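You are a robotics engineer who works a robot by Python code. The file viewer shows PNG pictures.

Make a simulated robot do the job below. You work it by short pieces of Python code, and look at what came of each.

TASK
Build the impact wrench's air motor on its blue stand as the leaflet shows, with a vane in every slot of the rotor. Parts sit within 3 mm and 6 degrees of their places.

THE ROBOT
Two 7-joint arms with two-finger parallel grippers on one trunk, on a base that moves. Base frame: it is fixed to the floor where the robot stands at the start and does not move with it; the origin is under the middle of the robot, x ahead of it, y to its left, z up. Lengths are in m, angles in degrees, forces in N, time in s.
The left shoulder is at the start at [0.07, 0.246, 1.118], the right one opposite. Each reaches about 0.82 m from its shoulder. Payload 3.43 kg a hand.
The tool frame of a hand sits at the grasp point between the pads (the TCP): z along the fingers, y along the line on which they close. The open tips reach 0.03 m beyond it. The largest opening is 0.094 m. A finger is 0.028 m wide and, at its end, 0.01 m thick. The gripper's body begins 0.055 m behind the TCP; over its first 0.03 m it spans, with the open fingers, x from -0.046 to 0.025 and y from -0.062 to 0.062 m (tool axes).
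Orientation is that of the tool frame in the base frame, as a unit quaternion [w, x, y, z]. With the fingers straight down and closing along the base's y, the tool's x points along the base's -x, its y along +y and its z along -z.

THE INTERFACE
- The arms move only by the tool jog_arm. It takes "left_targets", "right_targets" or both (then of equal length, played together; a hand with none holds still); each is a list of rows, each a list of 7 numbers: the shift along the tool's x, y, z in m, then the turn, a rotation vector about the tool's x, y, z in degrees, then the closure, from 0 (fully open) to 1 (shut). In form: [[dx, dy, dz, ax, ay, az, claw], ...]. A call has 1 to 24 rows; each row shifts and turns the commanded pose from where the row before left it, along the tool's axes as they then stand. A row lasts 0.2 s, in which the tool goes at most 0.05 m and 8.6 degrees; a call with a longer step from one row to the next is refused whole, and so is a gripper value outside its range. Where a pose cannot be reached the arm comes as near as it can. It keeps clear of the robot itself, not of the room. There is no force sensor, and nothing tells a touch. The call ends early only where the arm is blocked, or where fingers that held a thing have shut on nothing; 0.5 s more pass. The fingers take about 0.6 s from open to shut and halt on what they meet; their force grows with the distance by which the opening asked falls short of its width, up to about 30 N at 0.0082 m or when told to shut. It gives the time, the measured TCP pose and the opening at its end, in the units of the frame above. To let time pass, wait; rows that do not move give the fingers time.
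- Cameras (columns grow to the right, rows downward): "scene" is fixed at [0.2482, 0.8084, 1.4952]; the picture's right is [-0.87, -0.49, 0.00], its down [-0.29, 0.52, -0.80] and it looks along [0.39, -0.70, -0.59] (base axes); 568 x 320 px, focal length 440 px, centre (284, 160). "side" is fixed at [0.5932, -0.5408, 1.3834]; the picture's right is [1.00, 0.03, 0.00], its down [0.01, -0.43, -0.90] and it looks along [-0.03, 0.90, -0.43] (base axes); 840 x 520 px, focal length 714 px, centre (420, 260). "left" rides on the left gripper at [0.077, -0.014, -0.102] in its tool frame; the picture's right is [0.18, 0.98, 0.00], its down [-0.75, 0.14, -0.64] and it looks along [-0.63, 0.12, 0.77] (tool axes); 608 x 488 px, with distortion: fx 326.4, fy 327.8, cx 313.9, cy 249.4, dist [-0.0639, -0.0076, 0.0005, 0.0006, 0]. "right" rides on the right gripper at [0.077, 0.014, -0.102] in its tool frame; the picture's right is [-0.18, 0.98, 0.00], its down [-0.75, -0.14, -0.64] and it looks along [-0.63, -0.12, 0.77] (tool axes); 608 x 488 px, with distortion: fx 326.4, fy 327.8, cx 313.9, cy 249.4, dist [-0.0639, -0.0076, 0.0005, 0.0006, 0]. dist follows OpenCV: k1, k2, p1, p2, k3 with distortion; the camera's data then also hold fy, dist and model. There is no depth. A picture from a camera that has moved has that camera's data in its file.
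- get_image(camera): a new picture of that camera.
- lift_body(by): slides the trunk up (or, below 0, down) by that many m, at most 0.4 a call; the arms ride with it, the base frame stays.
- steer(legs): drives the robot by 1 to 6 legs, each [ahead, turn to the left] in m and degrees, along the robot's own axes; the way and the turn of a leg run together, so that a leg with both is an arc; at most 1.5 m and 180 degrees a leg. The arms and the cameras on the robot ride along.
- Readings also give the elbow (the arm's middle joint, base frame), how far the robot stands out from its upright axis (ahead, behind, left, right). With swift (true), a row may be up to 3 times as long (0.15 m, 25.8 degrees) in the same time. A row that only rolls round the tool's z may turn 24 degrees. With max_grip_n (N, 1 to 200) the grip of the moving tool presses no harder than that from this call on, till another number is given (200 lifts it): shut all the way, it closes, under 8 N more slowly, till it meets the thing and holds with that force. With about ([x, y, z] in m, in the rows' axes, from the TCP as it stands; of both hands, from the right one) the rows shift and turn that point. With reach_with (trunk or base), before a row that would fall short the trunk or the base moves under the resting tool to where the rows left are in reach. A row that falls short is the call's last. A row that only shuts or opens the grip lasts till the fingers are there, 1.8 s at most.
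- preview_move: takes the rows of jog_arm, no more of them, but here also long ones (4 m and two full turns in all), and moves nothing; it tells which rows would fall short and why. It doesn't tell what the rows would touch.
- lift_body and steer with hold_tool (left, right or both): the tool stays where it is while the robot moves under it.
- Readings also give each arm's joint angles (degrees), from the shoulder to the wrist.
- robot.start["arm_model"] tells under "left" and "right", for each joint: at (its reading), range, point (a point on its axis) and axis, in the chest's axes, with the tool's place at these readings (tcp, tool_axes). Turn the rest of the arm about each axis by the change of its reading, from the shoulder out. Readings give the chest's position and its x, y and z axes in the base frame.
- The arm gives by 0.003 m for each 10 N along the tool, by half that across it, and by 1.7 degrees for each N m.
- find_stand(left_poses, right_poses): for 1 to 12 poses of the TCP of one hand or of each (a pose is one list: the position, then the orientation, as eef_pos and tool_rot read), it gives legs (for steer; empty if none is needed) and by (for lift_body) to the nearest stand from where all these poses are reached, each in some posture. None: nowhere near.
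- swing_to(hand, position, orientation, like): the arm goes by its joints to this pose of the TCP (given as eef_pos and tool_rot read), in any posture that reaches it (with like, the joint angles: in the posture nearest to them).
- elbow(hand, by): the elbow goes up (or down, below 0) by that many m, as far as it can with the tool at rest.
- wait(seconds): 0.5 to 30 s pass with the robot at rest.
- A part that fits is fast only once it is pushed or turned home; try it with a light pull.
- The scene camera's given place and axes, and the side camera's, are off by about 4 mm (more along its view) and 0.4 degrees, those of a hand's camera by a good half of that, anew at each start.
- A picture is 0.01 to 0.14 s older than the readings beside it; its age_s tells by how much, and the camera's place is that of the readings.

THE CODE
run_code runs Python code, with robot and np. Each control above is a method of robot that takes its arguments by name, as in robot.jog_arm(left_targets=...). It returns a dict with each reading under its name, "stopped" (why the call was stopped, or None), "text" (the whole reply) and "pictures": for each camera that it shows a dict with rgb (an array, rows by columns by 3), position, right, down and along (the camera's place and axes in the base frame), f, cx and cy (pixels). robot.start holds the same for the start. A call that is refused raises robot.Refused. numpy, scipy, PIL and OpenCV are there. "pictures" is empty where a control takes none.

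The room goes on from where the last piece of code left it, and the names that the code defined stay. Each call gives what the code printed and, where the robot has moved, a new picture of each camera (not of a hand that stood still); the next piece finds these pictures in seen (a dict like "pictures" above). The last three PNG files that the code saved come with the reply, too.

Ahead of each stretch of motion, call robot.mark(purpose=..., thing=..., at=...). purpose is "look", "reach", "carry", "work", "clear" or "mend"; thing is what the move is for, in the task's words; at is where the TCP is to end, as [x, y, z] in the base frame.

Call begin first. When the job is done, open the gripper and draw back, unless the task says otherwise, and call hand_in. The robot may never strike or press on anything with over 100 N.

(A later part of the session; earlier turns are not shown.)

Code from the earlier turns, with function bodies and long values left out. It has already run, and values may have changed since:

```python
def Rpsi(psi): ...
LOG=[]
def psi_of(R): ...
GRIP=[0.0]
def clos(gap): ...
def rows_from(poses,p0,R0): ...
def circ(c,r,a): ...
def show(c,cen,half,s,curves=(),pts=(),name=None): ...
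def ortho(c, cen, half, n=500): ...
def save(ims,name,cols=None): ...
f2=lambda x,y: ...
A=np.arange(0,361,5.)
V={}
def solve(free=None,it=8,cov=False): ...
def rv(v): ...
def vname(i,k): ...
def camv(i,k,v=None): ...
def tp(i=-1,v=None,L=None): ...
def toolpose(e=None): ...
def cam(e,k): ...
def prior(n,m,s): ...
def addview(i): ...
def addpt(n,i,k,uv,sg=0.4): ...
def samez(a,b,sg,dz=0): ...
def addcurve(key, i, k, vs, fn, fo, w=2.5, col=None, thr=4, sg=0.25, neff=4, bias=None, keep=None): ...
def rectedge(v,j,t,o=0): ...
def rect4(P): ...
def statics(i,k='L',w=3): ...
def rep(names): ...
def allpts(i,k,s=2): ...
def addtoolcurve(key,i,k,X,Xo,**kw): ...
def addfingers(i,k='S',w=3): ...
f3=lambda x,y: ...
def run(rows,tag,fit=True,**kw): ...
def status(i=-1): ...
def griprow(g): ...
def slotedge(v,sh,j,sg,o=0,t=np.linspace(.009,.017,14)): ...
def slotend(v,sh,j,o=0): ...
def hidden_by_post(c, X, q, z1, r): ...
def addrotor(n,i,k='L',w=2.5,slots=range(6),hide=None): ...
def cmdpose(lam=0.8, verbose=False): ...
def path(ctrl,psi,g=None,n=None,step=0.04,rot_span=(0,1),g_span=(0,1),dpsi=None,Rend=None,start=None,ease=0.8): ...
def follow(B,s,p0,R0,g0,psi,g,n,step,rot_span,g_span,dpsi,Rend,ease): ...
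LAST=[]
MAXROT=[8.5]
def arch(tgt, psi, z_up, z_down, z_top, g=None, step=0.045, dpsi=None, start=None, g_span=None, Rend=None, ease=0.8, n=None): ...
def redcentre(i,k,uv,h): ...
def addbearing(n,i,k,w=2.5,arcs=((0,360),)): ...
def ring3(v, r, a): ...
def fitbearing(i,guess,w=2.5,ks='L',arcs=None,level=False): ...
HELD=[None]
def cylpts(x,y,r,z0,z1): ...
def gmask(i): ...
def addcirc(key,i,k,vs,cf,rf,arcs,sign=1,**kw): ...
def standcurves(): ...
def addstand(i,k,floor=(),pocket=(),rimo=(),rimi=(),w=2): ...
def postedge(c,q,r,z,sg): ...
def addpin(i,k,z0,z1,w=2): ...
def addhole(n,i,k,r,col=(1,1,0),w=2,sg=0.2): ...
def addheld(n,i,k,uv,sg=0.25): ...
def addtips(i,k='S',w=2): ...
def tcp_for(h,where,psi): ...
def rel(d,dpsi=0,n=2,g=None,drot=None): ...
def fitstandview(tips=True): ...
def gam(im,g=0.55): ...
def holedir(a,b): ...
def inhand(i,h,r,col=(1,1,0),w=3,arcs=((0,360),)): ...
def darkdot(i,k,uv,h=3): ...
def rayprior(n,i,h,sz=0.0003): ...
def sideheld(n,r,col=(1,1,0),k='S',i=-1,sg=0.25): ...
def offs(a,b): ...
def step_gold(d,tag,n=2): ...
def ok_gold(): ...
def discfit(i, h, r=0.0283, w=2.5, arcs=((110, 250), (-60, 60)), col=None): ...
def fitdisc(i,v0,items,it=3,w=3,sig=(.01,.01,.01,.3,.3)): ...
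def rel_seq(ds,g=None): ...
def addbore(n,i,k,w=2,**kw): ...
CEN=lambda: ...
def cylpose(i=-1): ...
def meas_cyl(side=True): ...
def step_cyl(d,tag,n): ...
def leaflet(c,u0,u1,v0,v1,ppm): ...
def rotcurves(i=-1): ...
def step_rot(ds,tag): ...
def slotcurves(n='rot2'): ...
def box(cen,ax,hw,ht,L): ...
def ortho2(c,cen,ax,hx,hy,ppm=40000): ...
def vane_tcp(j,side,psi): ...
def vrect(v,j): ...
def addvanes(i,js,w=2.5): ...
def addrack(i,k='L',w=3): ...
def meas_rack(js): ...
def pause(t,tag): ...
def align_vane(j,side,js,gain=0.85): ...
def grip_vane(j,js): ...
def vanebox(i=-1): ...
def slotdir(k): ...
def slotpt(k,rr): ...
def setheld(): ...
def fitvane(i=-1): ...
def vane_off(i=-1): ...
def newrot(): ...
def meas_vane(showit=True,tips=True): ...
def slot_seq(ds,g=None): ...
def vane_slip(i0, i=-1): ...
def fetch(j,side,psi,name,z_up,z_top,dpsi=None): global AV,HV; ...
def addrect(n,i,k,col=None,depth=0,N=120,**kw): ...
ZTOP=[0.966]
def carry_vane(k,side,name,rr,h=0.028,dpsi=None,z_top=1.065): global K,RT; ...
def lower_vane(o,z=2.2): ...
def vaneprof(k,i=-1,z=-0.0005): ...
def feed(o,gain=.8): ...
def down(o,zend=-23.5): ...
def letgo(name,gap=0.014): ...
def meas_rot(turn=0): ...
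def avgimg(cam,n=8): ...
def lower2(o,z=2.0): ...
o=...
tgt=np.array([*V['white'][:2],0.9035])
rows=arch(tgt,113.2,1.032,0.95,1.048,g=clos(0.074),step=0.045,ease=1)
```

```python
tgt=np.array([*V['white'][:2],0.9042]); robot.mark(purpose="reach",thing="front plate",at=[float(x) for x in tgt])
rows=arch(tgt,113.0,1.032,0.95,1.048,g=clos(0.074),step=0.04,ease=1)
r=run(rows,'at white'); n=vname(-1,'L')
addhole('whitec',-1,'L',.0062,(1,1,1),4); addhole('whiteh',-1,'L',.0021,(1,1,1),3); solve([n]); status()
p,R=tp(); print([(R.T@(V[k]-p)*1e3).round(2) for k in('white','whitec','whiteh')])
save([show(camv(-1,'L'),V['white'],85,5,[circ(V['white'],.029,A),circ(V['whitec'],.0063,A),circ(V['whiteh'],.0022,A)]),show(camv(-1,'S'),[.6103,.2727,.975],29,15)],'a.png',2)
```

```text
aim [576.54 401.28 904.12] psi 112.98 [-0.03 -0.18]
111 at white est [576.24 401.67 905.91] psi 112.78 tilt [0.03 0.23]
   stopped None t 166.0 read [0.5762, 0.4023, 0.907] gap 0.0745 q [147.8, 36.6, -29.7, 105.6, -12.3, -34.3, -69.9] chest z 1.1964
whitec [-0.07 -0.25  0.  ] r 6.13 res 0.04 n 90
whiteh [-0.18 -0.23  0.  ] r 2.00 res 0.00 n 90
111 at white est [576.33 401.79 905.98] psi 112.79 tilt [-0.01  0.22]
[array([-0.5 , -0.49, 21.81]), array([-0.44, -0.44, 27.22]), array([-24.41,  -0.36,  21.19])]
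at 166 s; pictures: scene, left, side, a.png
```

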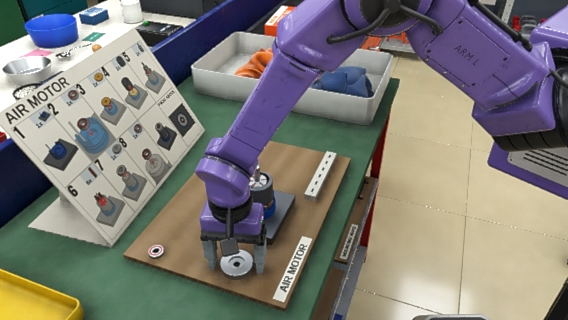

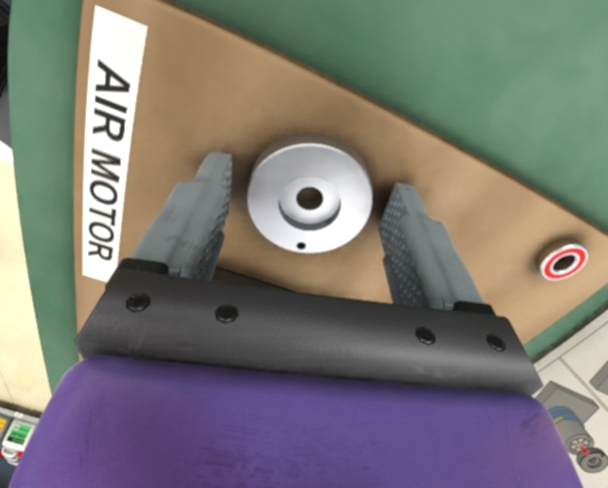

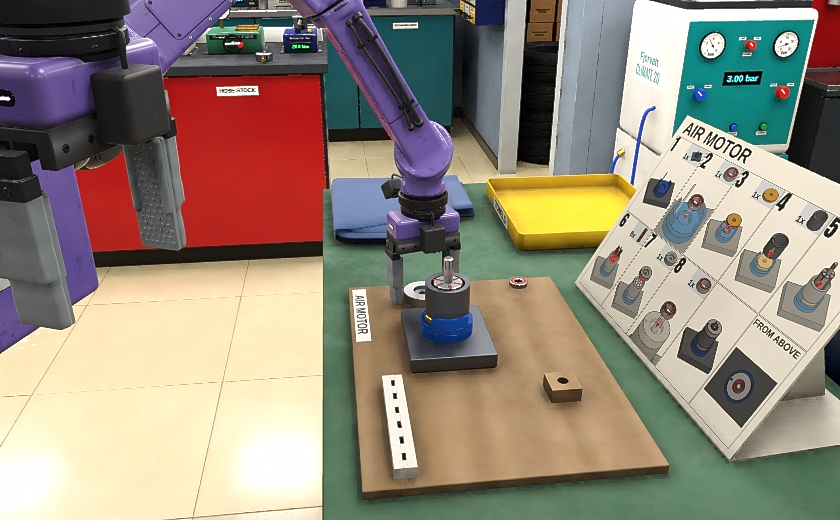

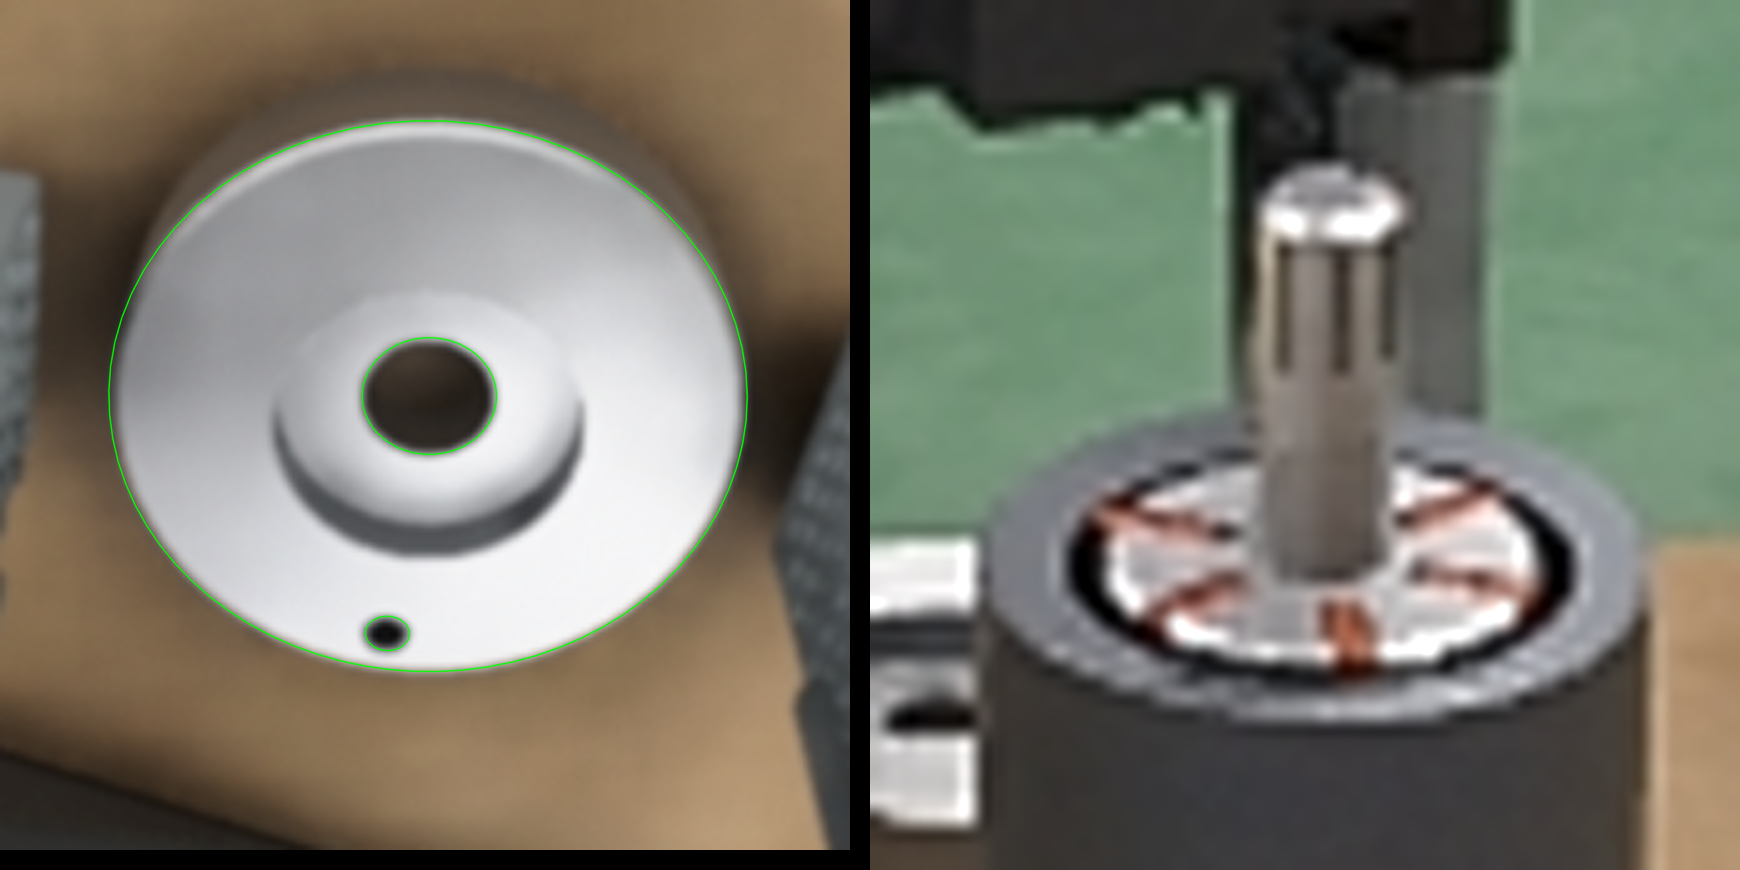

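```python
rows=[[-.0003,-.0003,.0028,0,0,0,clos(0.066)],[0,0,0,0,0,0,1.]]
r=run(rows,'grip white',max_grip_n=25); n=vname(-1,'L'); addtips(-1); solve([n]); status()
p,R=tp(); HC=inhand(-1,R.T@(V['whitec']-p),.0062,(1,1,1),4); HP=inhand(-1,R.T@(V['whiteh']-p),.0021,(1,1,1),3)
HB=HC+R.T@[0,0,0.871-V['whitec'][2]]; AW=R.T@np.array([0,0,-1.]); print(HB,AW)
save([gam(ortho(camv(i,'S'),V['rot2'][:3],.031,600),.8) for i in (76,-1)],'a.png',2)
print(vname(-1,'L'), [ (i,(tp(i)[1].T@(V['whitec']-tp(i)[0])*1e3).round(2)) for i in(-2,-1)])
```

```text
aim [576.16 401.4  903.18] psi 112.79 [-0.01  0.22]
112 grip white est [576.14 400.81 902.05] psi 112.85 tilt [-0.03  0.13]
   stopped None t 167.0 read [0.5767, 0.4015, 0.9015] gap 0.0575 q [147.1, 36.8, -29.3, 105.4, -12.4, -33.8, -69.9] chest z 1.1964
112 grip white est [576.15 400.81 902.07] psi 112.85 tilt [-0.04  0.14]
in hand [ 0.11 -0.07 23.31] r 6.14 res 0.04 n 90
in hand [-23.86  -0.05  17.3 ] r 2.02 res 0.00 n 90
[ 0.0001 -0.0001  0.0311] [-0.0025 -0.0003  1.    ]
V112 [(-2, array([-0.44, -0.44, 27.22])), (-1, array([ 0.43,  0.13, 23.31]))]
at 167 s; pictures: scene, left, side, a.png
```

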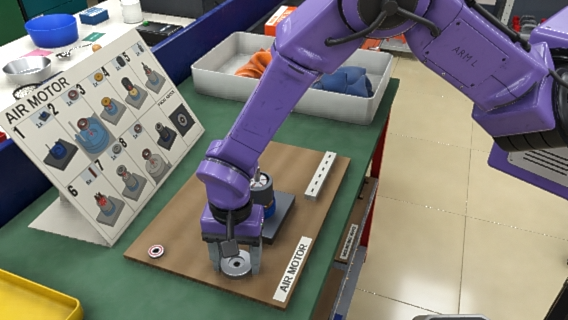

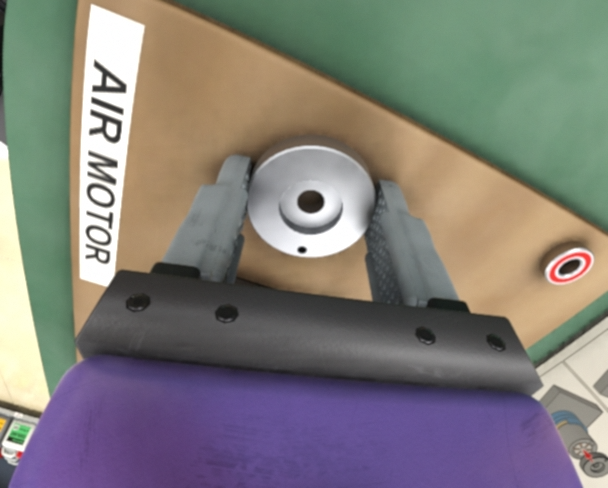

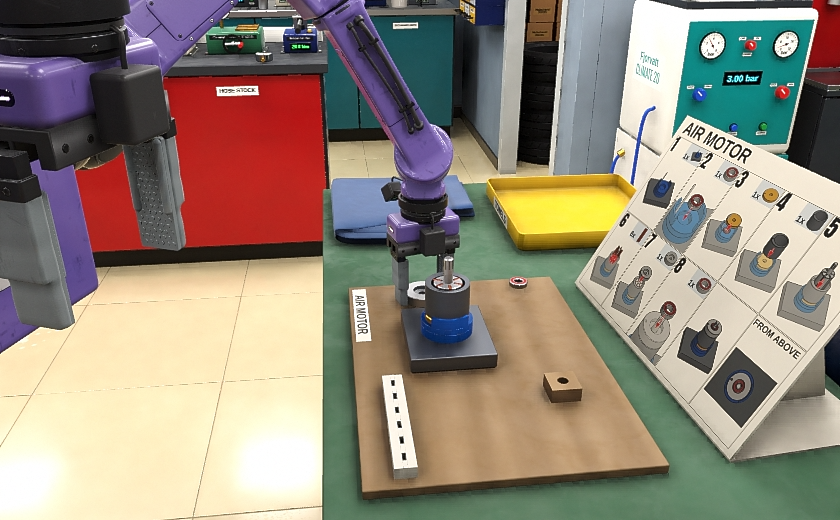

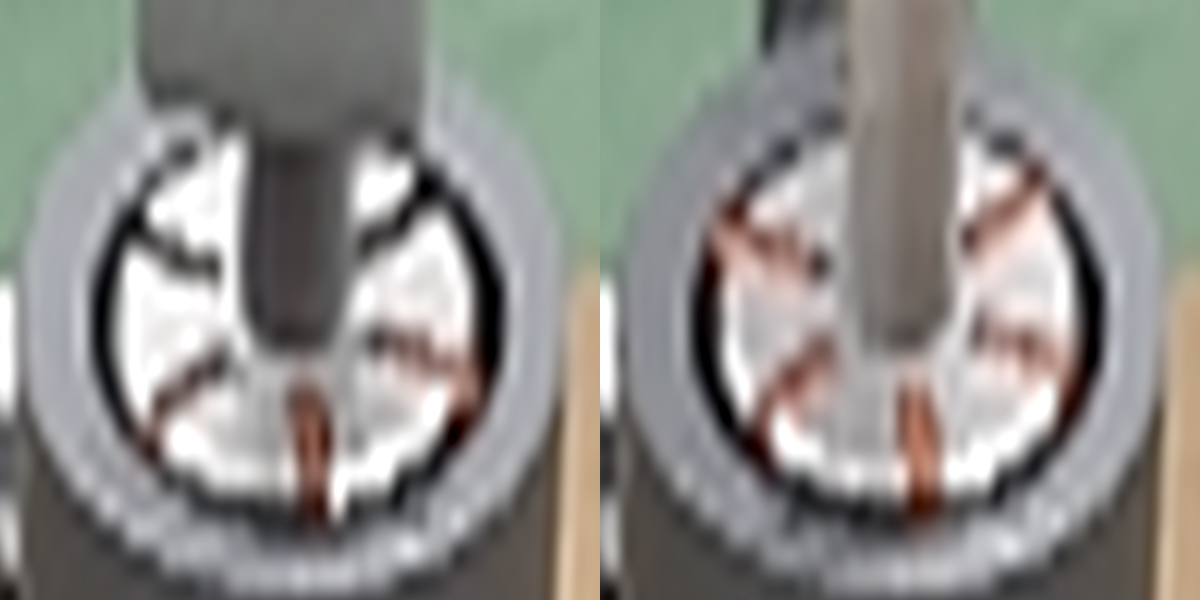

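```python
HELD[0]=cylpts(HB[0],HB[1],.030,.017,.0315); print(ZTOP)
def arch2(tgt,psi,z_up,z_top,rot_span,dpsi,Rend=None,ease=.3,step=.045):
    p0,R0=cmdpose(); g0=GRIP[0]; tgt=np.array(tgt,float)
    d=tgt[:2]-p0[:2]; L=np.linalg.norm(d); d/=L; h=min(0.05,L/2); u=np.linspace(0,1,100)[:,None]
    Q=lambda a,b,c:(1-u)**2*np.array(a)+2*u*(1-u)*np.array(b)+u**2*np.array(c)
    B=np.vstack([p0,Q([*p0[:2],z_up],[*p0[:2],z_top],[*(p0[:2]+d*h),z_top]),Q([*(tgt[:2]-d*h),z_top],[*tgt[:2],z_top],tgt)])
    s=np.r_[0,np.cumsum(np.linalg.norm(np.diff(B,axis=0),axis=1))]
    return follow(B,s,p0,R0,g0,psi,None,None,step,rot_span,(0,1),dpsi,Rend,ease)
CT=np.array([.6106,.27325]); psiW=279.5; R1=Rpsi(psiW)@rv([AW[1],-AW[0],0]); print(R1@AW)
tgtW=np.array([*CT,1.005])-R1@HB
rowsW=arch2(tgtW,psiW,0.985,1.055,(0.03,1),166,R1,ease=.3); print(len(rowsW)); print(np.round(rowsW,4)[[0,1,2,10,-2,-1]])
print(robot.preview_move(left_targets=rowsW)['text'])
print(robot.preview_move(left_targets=rows_from([(LAST[k][0],LAST[k][1],1.) for k in (5,11,17,len(rowsW)-1)]+[(tgtW-[0,0,.04],R1,1.)],*cmdpose()))['text'])
```

```text
[0.966]
[-0.  0. -1.]
24
[[ 0.      0.     -0.0083  0.0001 -0.0002 -0.1178  1.    ]
 [ 0.      0.     -0.0091  0.0032 -0.0083 -5.7629  1.    ]
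 [ 0.      0.     -0.0098  0.0043 -0.0086 -6.2102  1.    ]
 [-0.001  -0.0032 -0.0124  0.0126 -0.0009 -8.1784  1.    ]
 [ 0.0069 -0.0021  0.0054  0.0006  0.0089 -5.7629  1.    ]
 [ 0.0026 -0.0005  0.0077 -0.0002  0.0082 -5.2709  1.    ]]
every row is in reach
every row is in reach
at 167 s; pictures: scene, side
```

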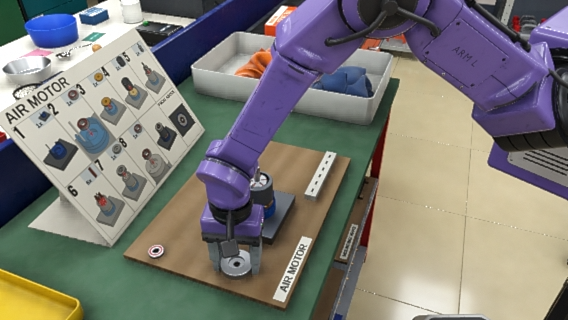

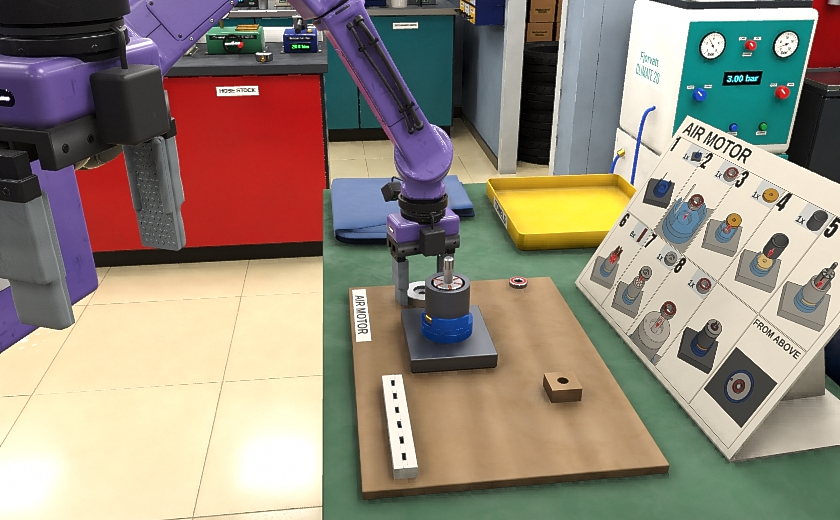

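```python
robot.mark(purpose="carry",thing="front plate",at=[float(x) for x in tgtW-[0,0,.0404]])
r=run(rowsW,'white over shaft')
def meas_white(fit=True):
    global HC,HP,HB
    n=vname(-1,'L'); print('tips',addtips(-1)); solve([n]); status(); p,R=tp()
    if fit:
        hc=inhand(-1,HC,.0062,(1,1,1),3); 
    hp=inhand(-1,HP,.0021,(1,1,1),3)
    b=p+R@HB; h=p+R@(HP+AW*(HB[2]-HP[2])); oc=(b-[*V['rot2'][:2],.9646])*1e3; oh=(h-V['pintip'])*1e3
    print('centre-shaft',oc.round(2),'hole-pin',oh.round(2),'tilt',np.degrees((R@AW)[:2]).round(2))
    W=lambda X:X@R.T+p
    cs=[W(circ([HB[0],HB[1],HP[2]],.0288,A)),W(circ(HB,.0288,A)),W(circ(HC,.0062,A)),W(circ(HP,.0021,A))]
    save([show(camv(-1,'L'),b,85,5,cs),show(camv(-1,'S'),[*CT,.99],43,10,cs[:2])],'a.png',2)
    return oc,oh
oc,oh=meas_white()
```

```text
aim [ 610.45  273.08 1035.78] psi 279.47 [-0.02 -0.12]
113 white over shaft est [ 610.74  272.85 1034.93] psi 279.69 tilt [ 0.16 -0.07]
   stopped None t 172.3 read [0.6118, 0.2732, 1.0354] gap 0.0575 q [143.6, -12.5, -37.0, 110.2, 55.6, -60.6, 78.0] chest z 1.1964
tips [10, 10]
113 white over shaft est [ 610.74  272.92 1034.97] psi 279.70 tilt [ 0.16 -0.09]
in hand [ 0.03 -0.01 23.31] r 6.22 res 0.05 n 90
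in hand [-23.87  -0.04  17.3 ] r 2.02 res 0.01 n 90
centre-shaft [ 0.1  -0.35 39.31] hole-pin [ 0.21 -0.74 28.97] tilt [0.16 0.05]
at 172 s; pictures: scene, left, side, a.png
```

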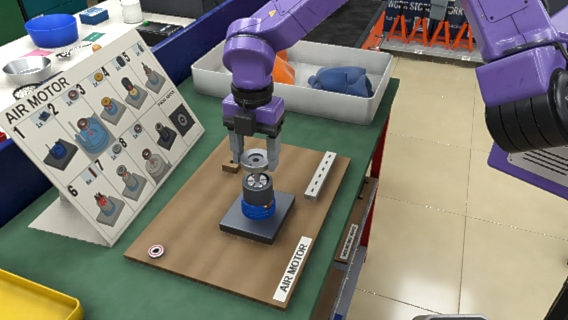

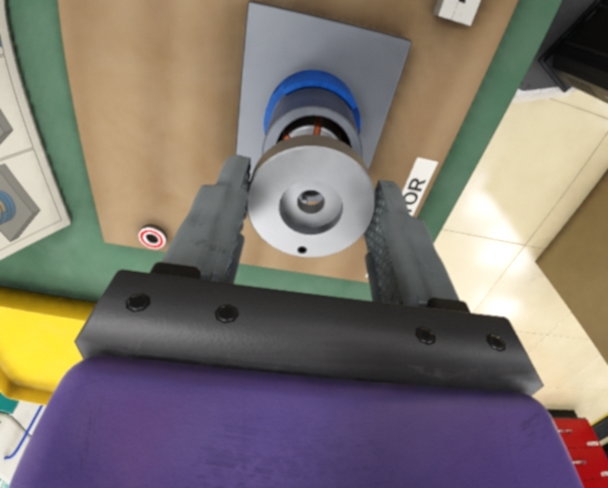

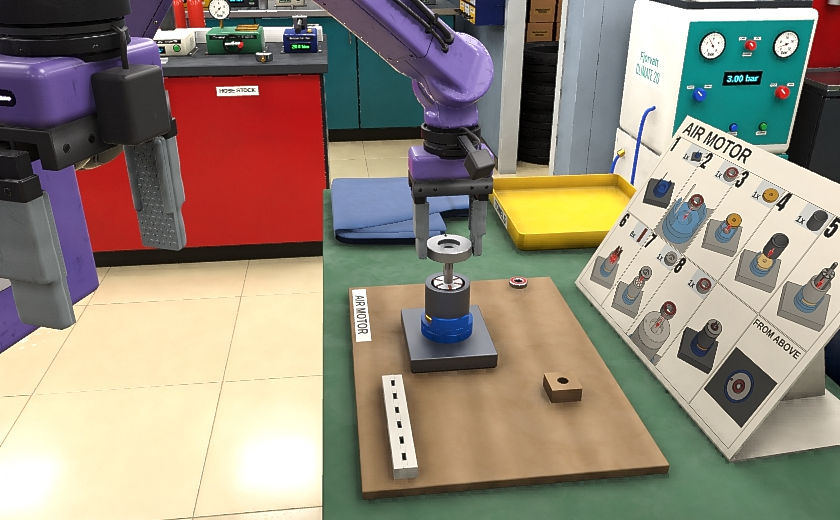

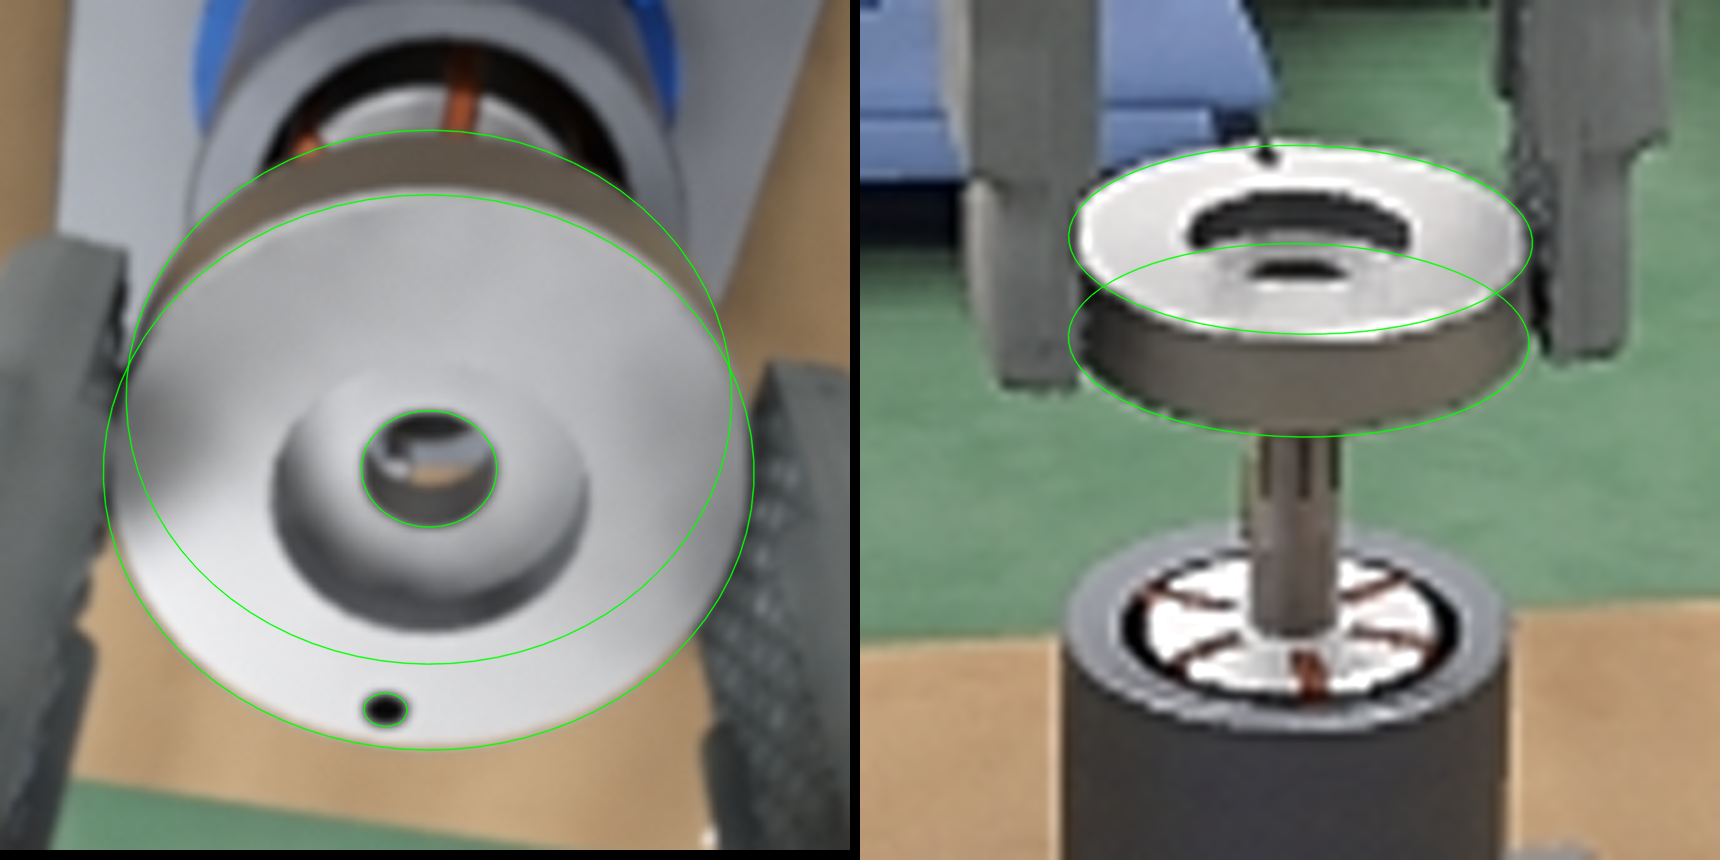

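```python
r=run(rel_seq([[-.1,.35,z] for z in(-3,-6.5,-9,-11)]),'white on shaft'); LOG[-1]['contact']=True; oc,oh=meas_white(False)
```

```text
aim [ 610.66  273.27 1023.97] psi 279.70 [ 0.16 -0.09]
114 white on shaft est [ 610.26  273.64 1024.19] psi 279.65 tilt [ 0.21 -0.11]
   stopped None t 173.5 read [0.6094, 0.2755, 1.0249] gap 0.0575 q [142.5, -11.8, -36.6, 110.5, 55.8, -58.7, 76.7] chest z 1.1964
tips [10, 10]
114 white on shaft est [ 610.27  273.66 1024.21] psi 279.65 tilt [ 0.21 -0.12]
in hand [-23.87  -0.03  17.3 ] r 2.01 res 0.01 n 90
centre-shaft [-0.35  0.39 28.54] hole-pin [-0.22 -0.   18.19] tilt [0.2  0.02]
at 174 s; pictures: scene, left, side, a.png
```

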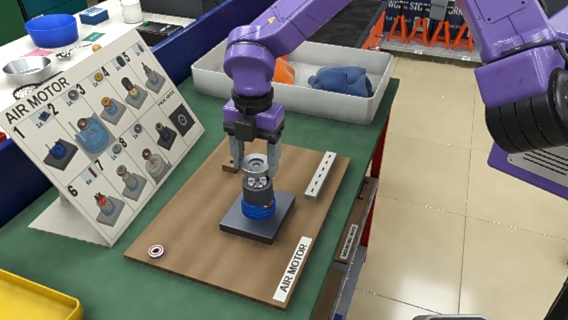

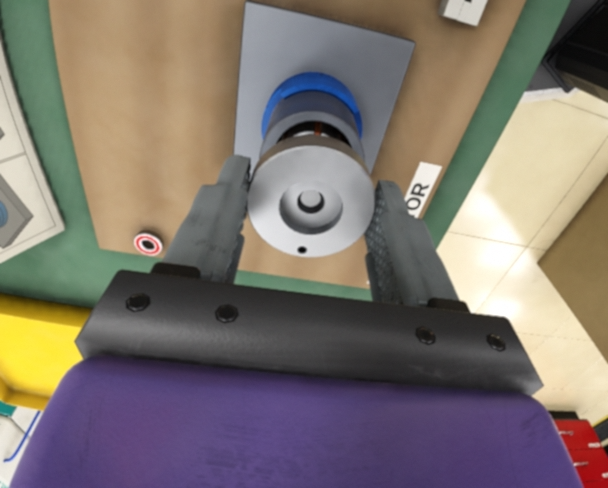

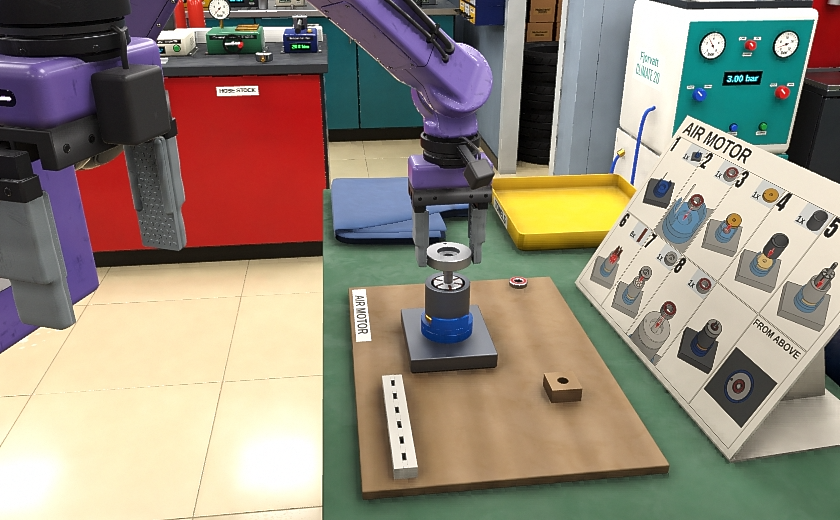

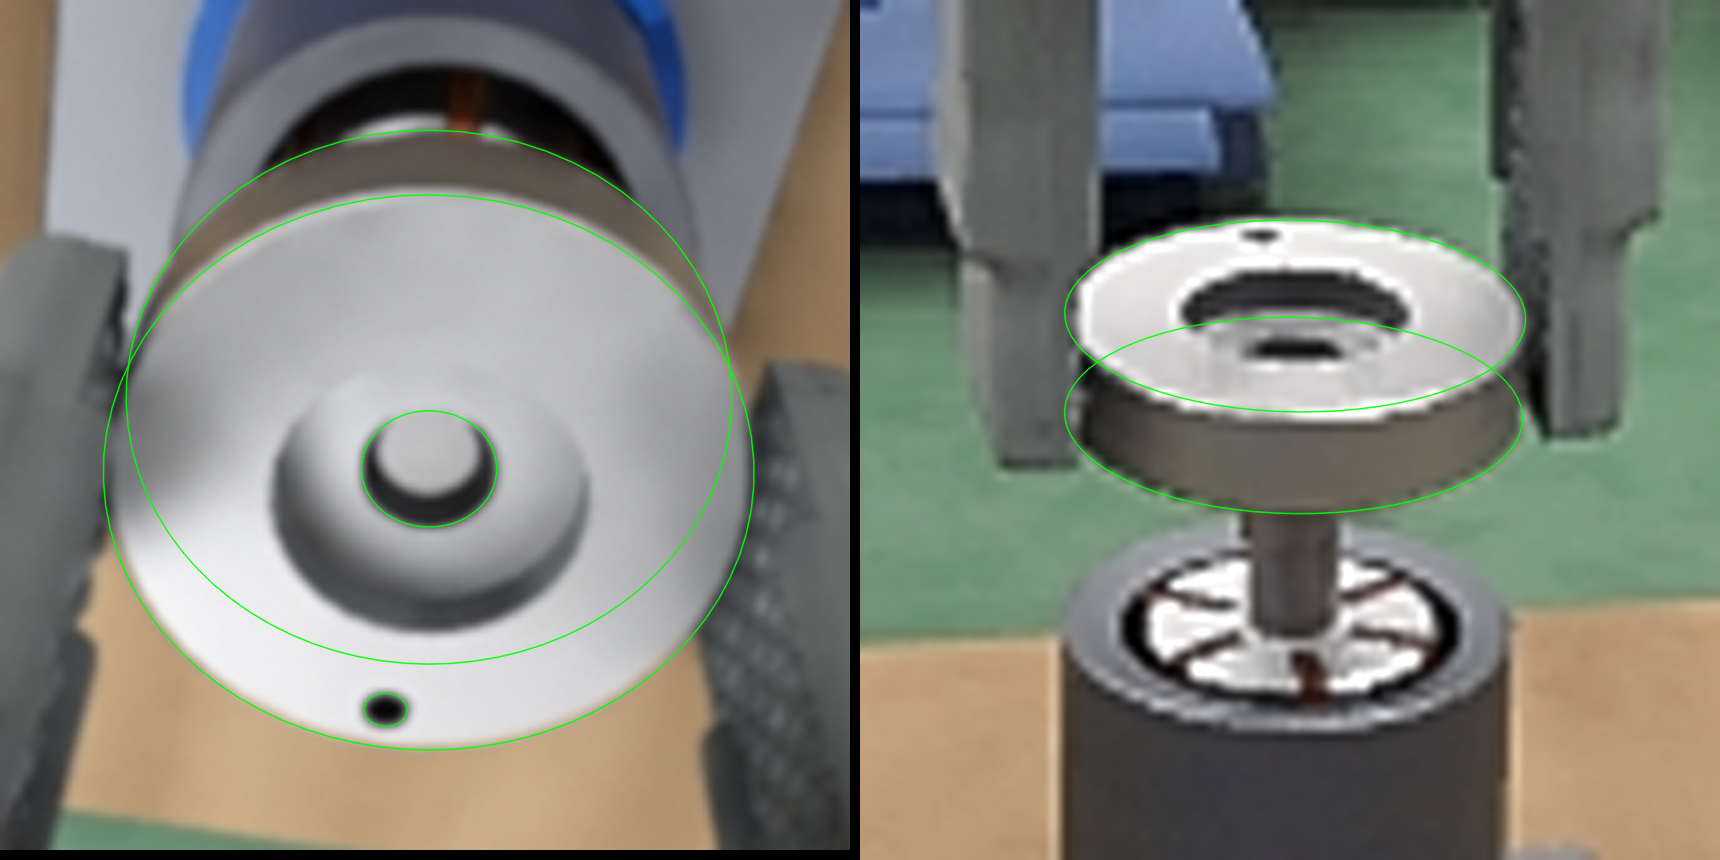

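```python
r=run(rel_seq([[.15,0,z] for z in(-3,-8.5,-14,-17)]),'white at pin'); LOG[-1]['contact']=True; oc,oh=meas_white(False)
if np.linalg.norm(oh[:2])<0.9:
    d=-oh[:2]*.7; r=run(rel_seq([[*d,z] for z in(-.5,-oh[2]-1.3,-oh[2]-3)]),'white on pin'); LOG[-1]['contact']=True; oc,oh=meas_white(False)
```

```text
aim [ 610.46  273.67 1007.21] psi 279.65 [ 0.21 -0.12]
115 white at pin est [ 610.19  272.63 1007.93] psi 279.63 tilt [ 0.16 -0.06]
   stopped None t 174.7 read [0.6097, 0.2722, 1.008] gap 0.0575 q [140.5, -11.6, -36.2, 110.6, 57.2, -56.7, 74.8] chest z 1.1975
tips [10, 10]
115 white at pin est [ 610.18  272.71 1007.97] psi 279.64 tilt [ 0.16 -0.08]
in hand [-23.88  -0.03  17.3 ] r 2.02 res 0.00 n 90
centre-shaft [-0.46 -0.55 12.31] hole-pin [-0.32 -0.94  1.98] tilt [0.16 0.06]
at 175 s; pictures: scene, left, side, a.png
```

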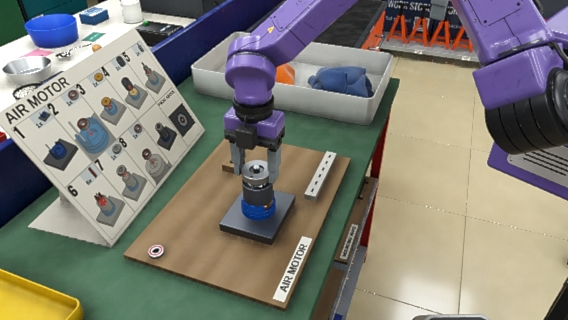

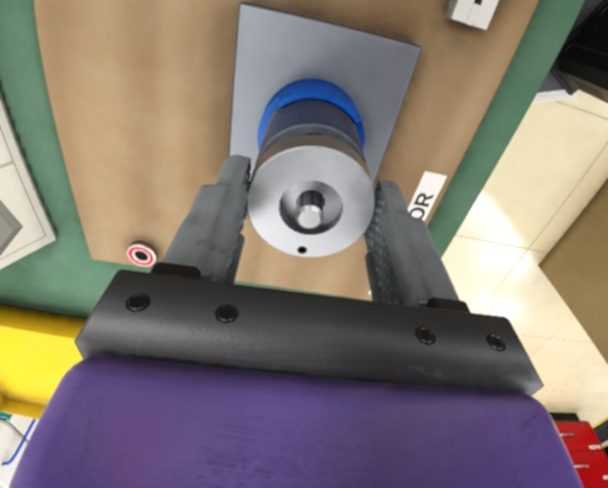

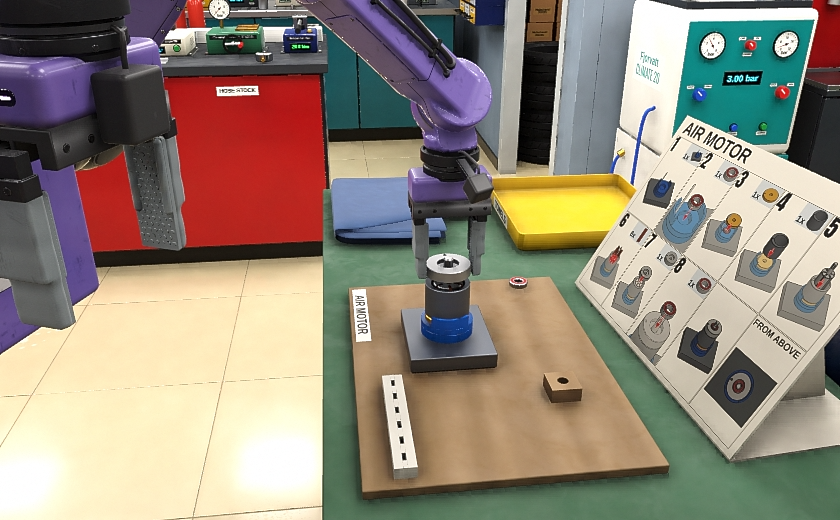

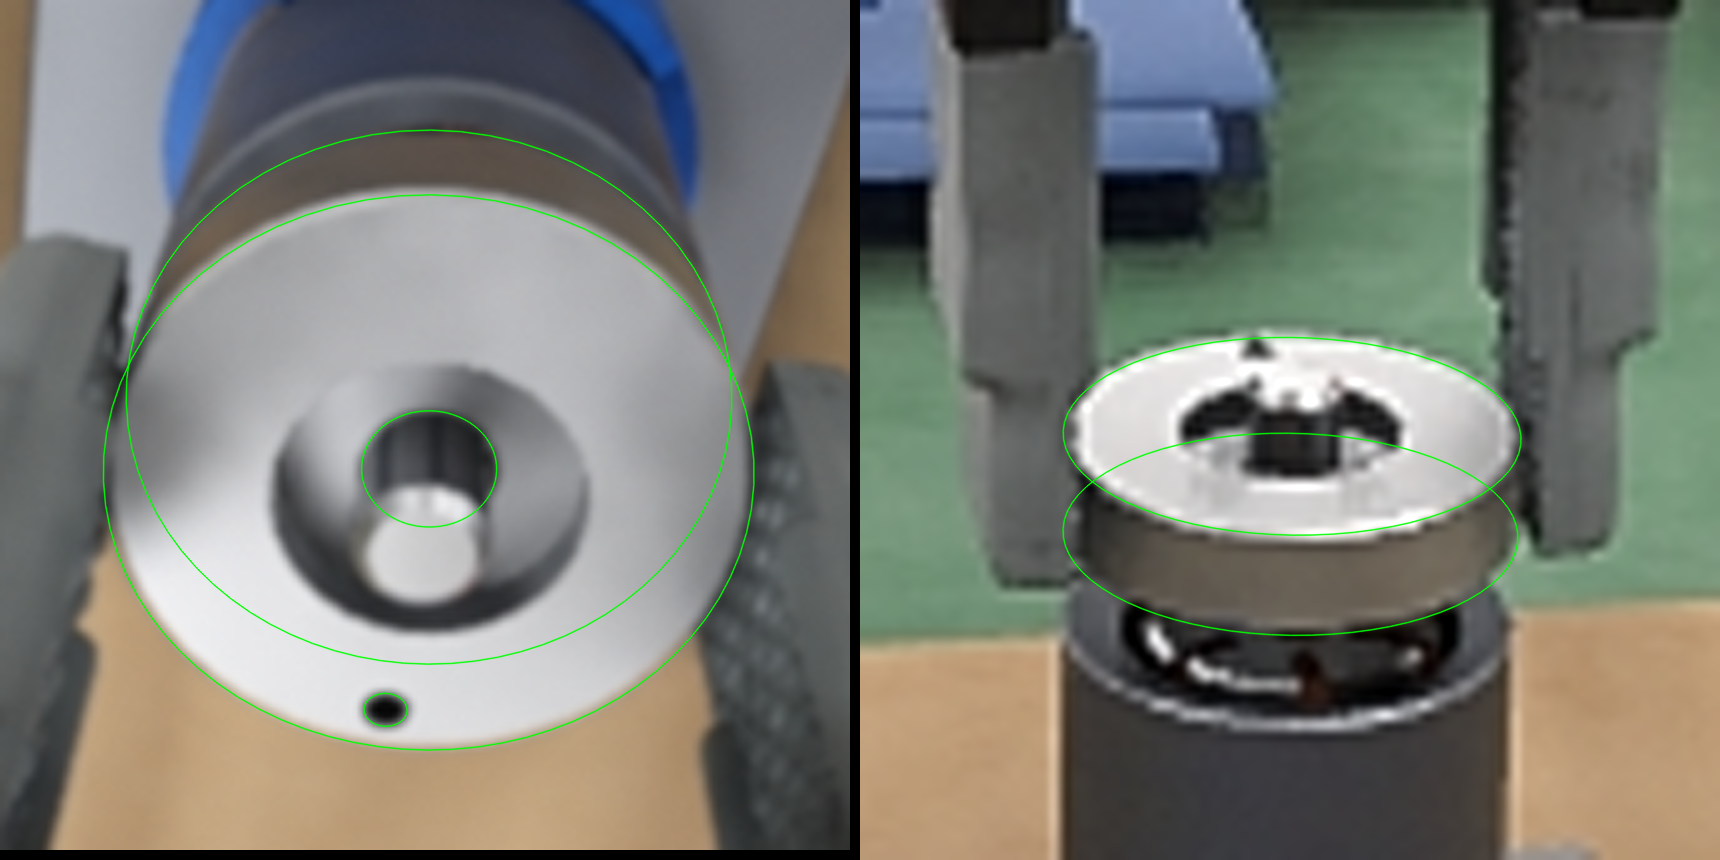

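```python
d=-oh[:2]*.8; r=run(rel_seq([[*d,z] for z in(-.7,-1.8,-3.6,-5.4)]),'white on pin'); LOG[-1]['contact']=True; oc,oh=meas_white(False)
```

```text
aim [ 610.45  273.46 1002.57] psi 279.64 [ 0.16 -0.08]
116 white on pin est [ 610.38  273.55 1003.31] psi 279.63 tilt [ 0.15 -0.14]
   stopped None t 175.9 read [0.6104, 0.2738, 1.003] gap 0.0575 q [139.9, -11.2, -36.0, 110.5, 57.2, -56.0, 74.4] chest z 1.1975
tips [10, 10]
116 white on pin est [ 610.38  273.51 1003.29] psi 279.62 tilt [ 0.15 -0.13]
in hand [-23.87  -0.04  17.3 ] r 2.01 res 0.00 n 90
centre-shaft [-0.27  0.23  7.62] hole-pin [-0.13 -0.16 -2.73] tilt [0.14 0.01]
at 176 s; pictures: scene, left, side, a.png
```

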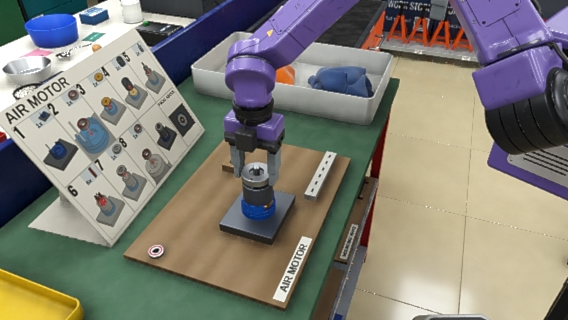

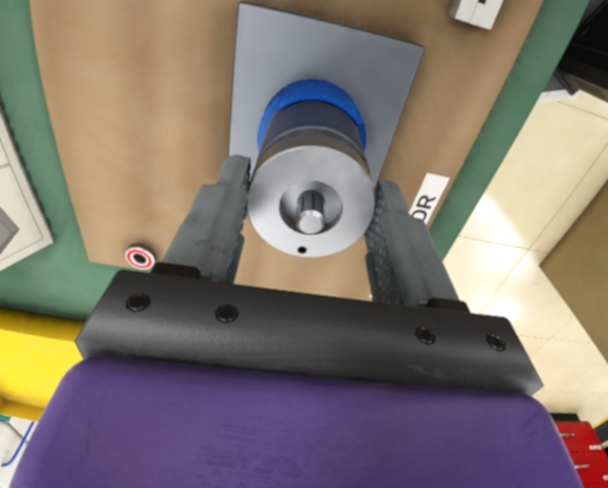

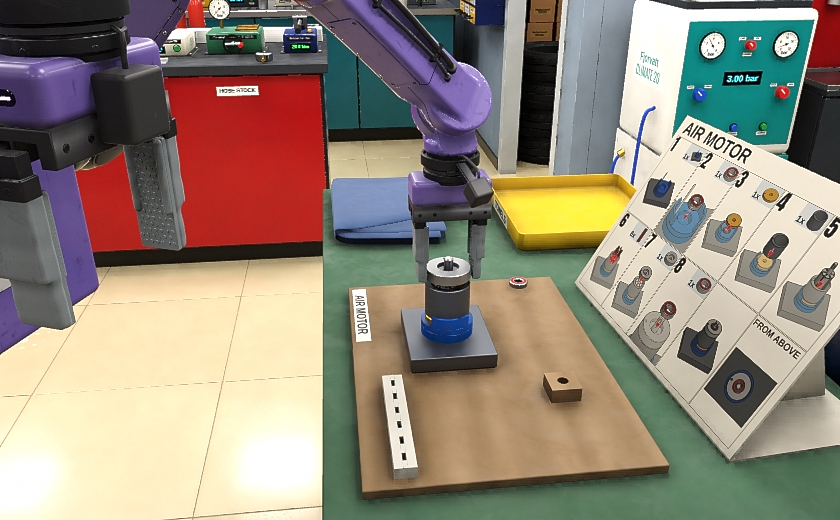

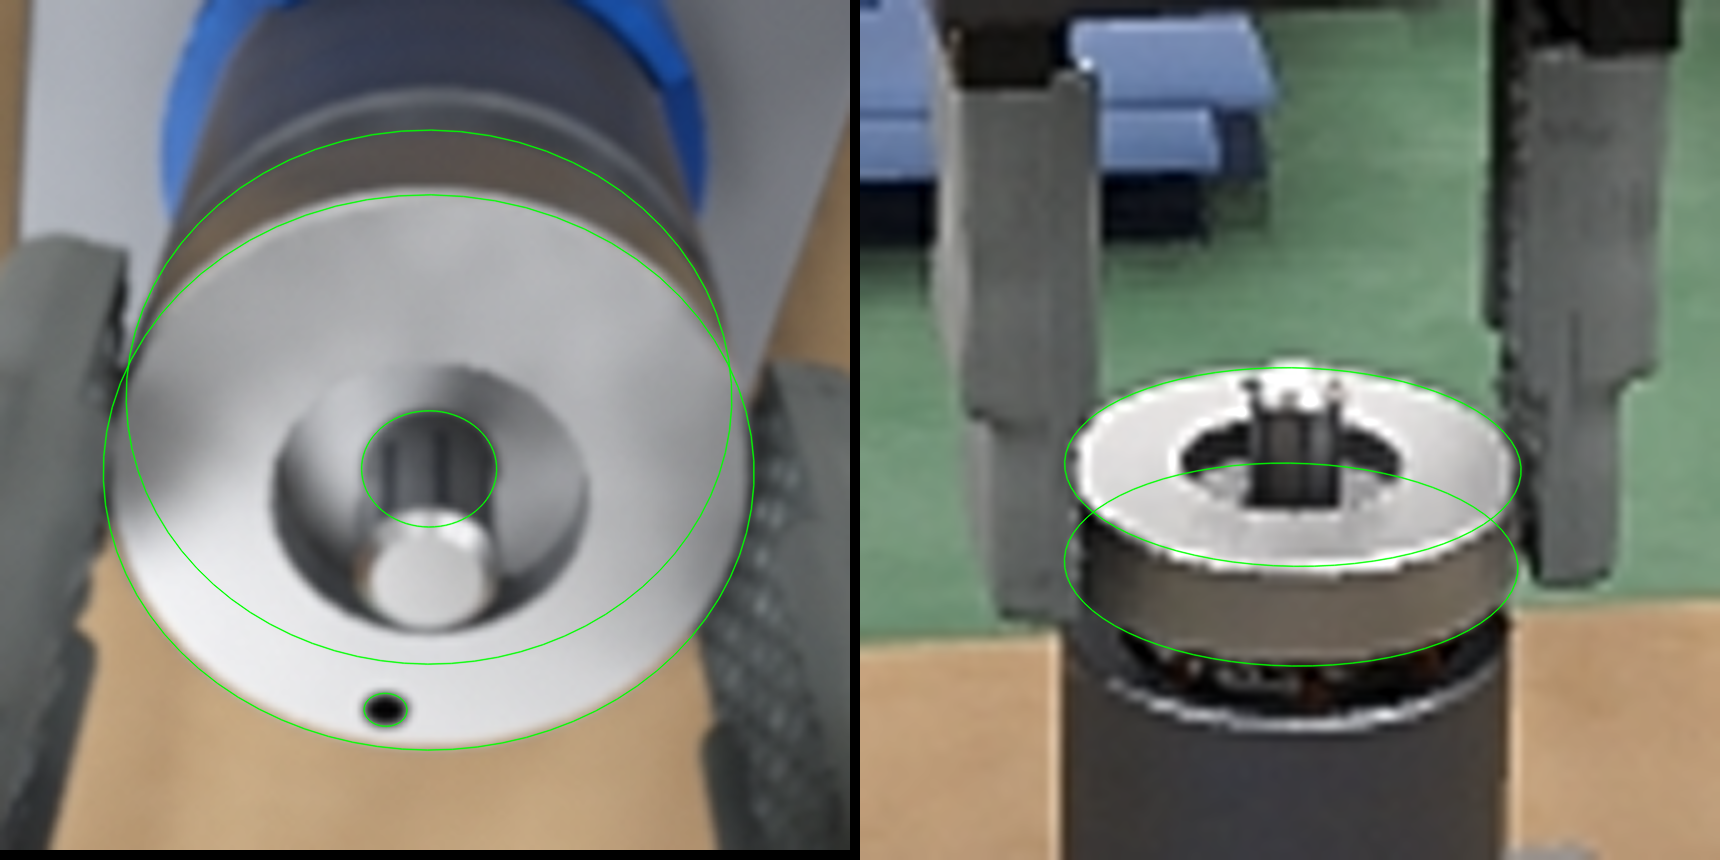

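```python
r=run(rel_seq([[0,0,z] for z in(-2,-4.8,-7,-8.4)]),'white seated'); LOG[-1]['contact']=True; oc,oh=meas_white(False)
```

```text
aim [610.39 273.51 994.89] psi 279.62 [ 0.15 -0.13]
117 white seated est [611.03 273.59 995.98] psi 279.67 tilt [ 0.15 -0.1 ]
   stopped None t 176.8 read [0.6104, 0.2751, 0.996] gap 0.0575 q [138.9, -10.6, -35.6, 110.2, 57.3, -55.0, 73.8] chest z 1.1976
tips [10, 10]
117 white seated est [611.03 273.64 996.  ] psi 279.67 tilt [ 0.15 -0.11]
in hand [-23.87  -0.04  17.3 ] r 2.05 res 0.01 n 90
centre-shaft [0.38 0.37 0.34] hole-pin [  0.5   -0.02 -10.  ] tilt [0.15 0.04]
at 177 s; pictures: scene, left, side, a.png
```

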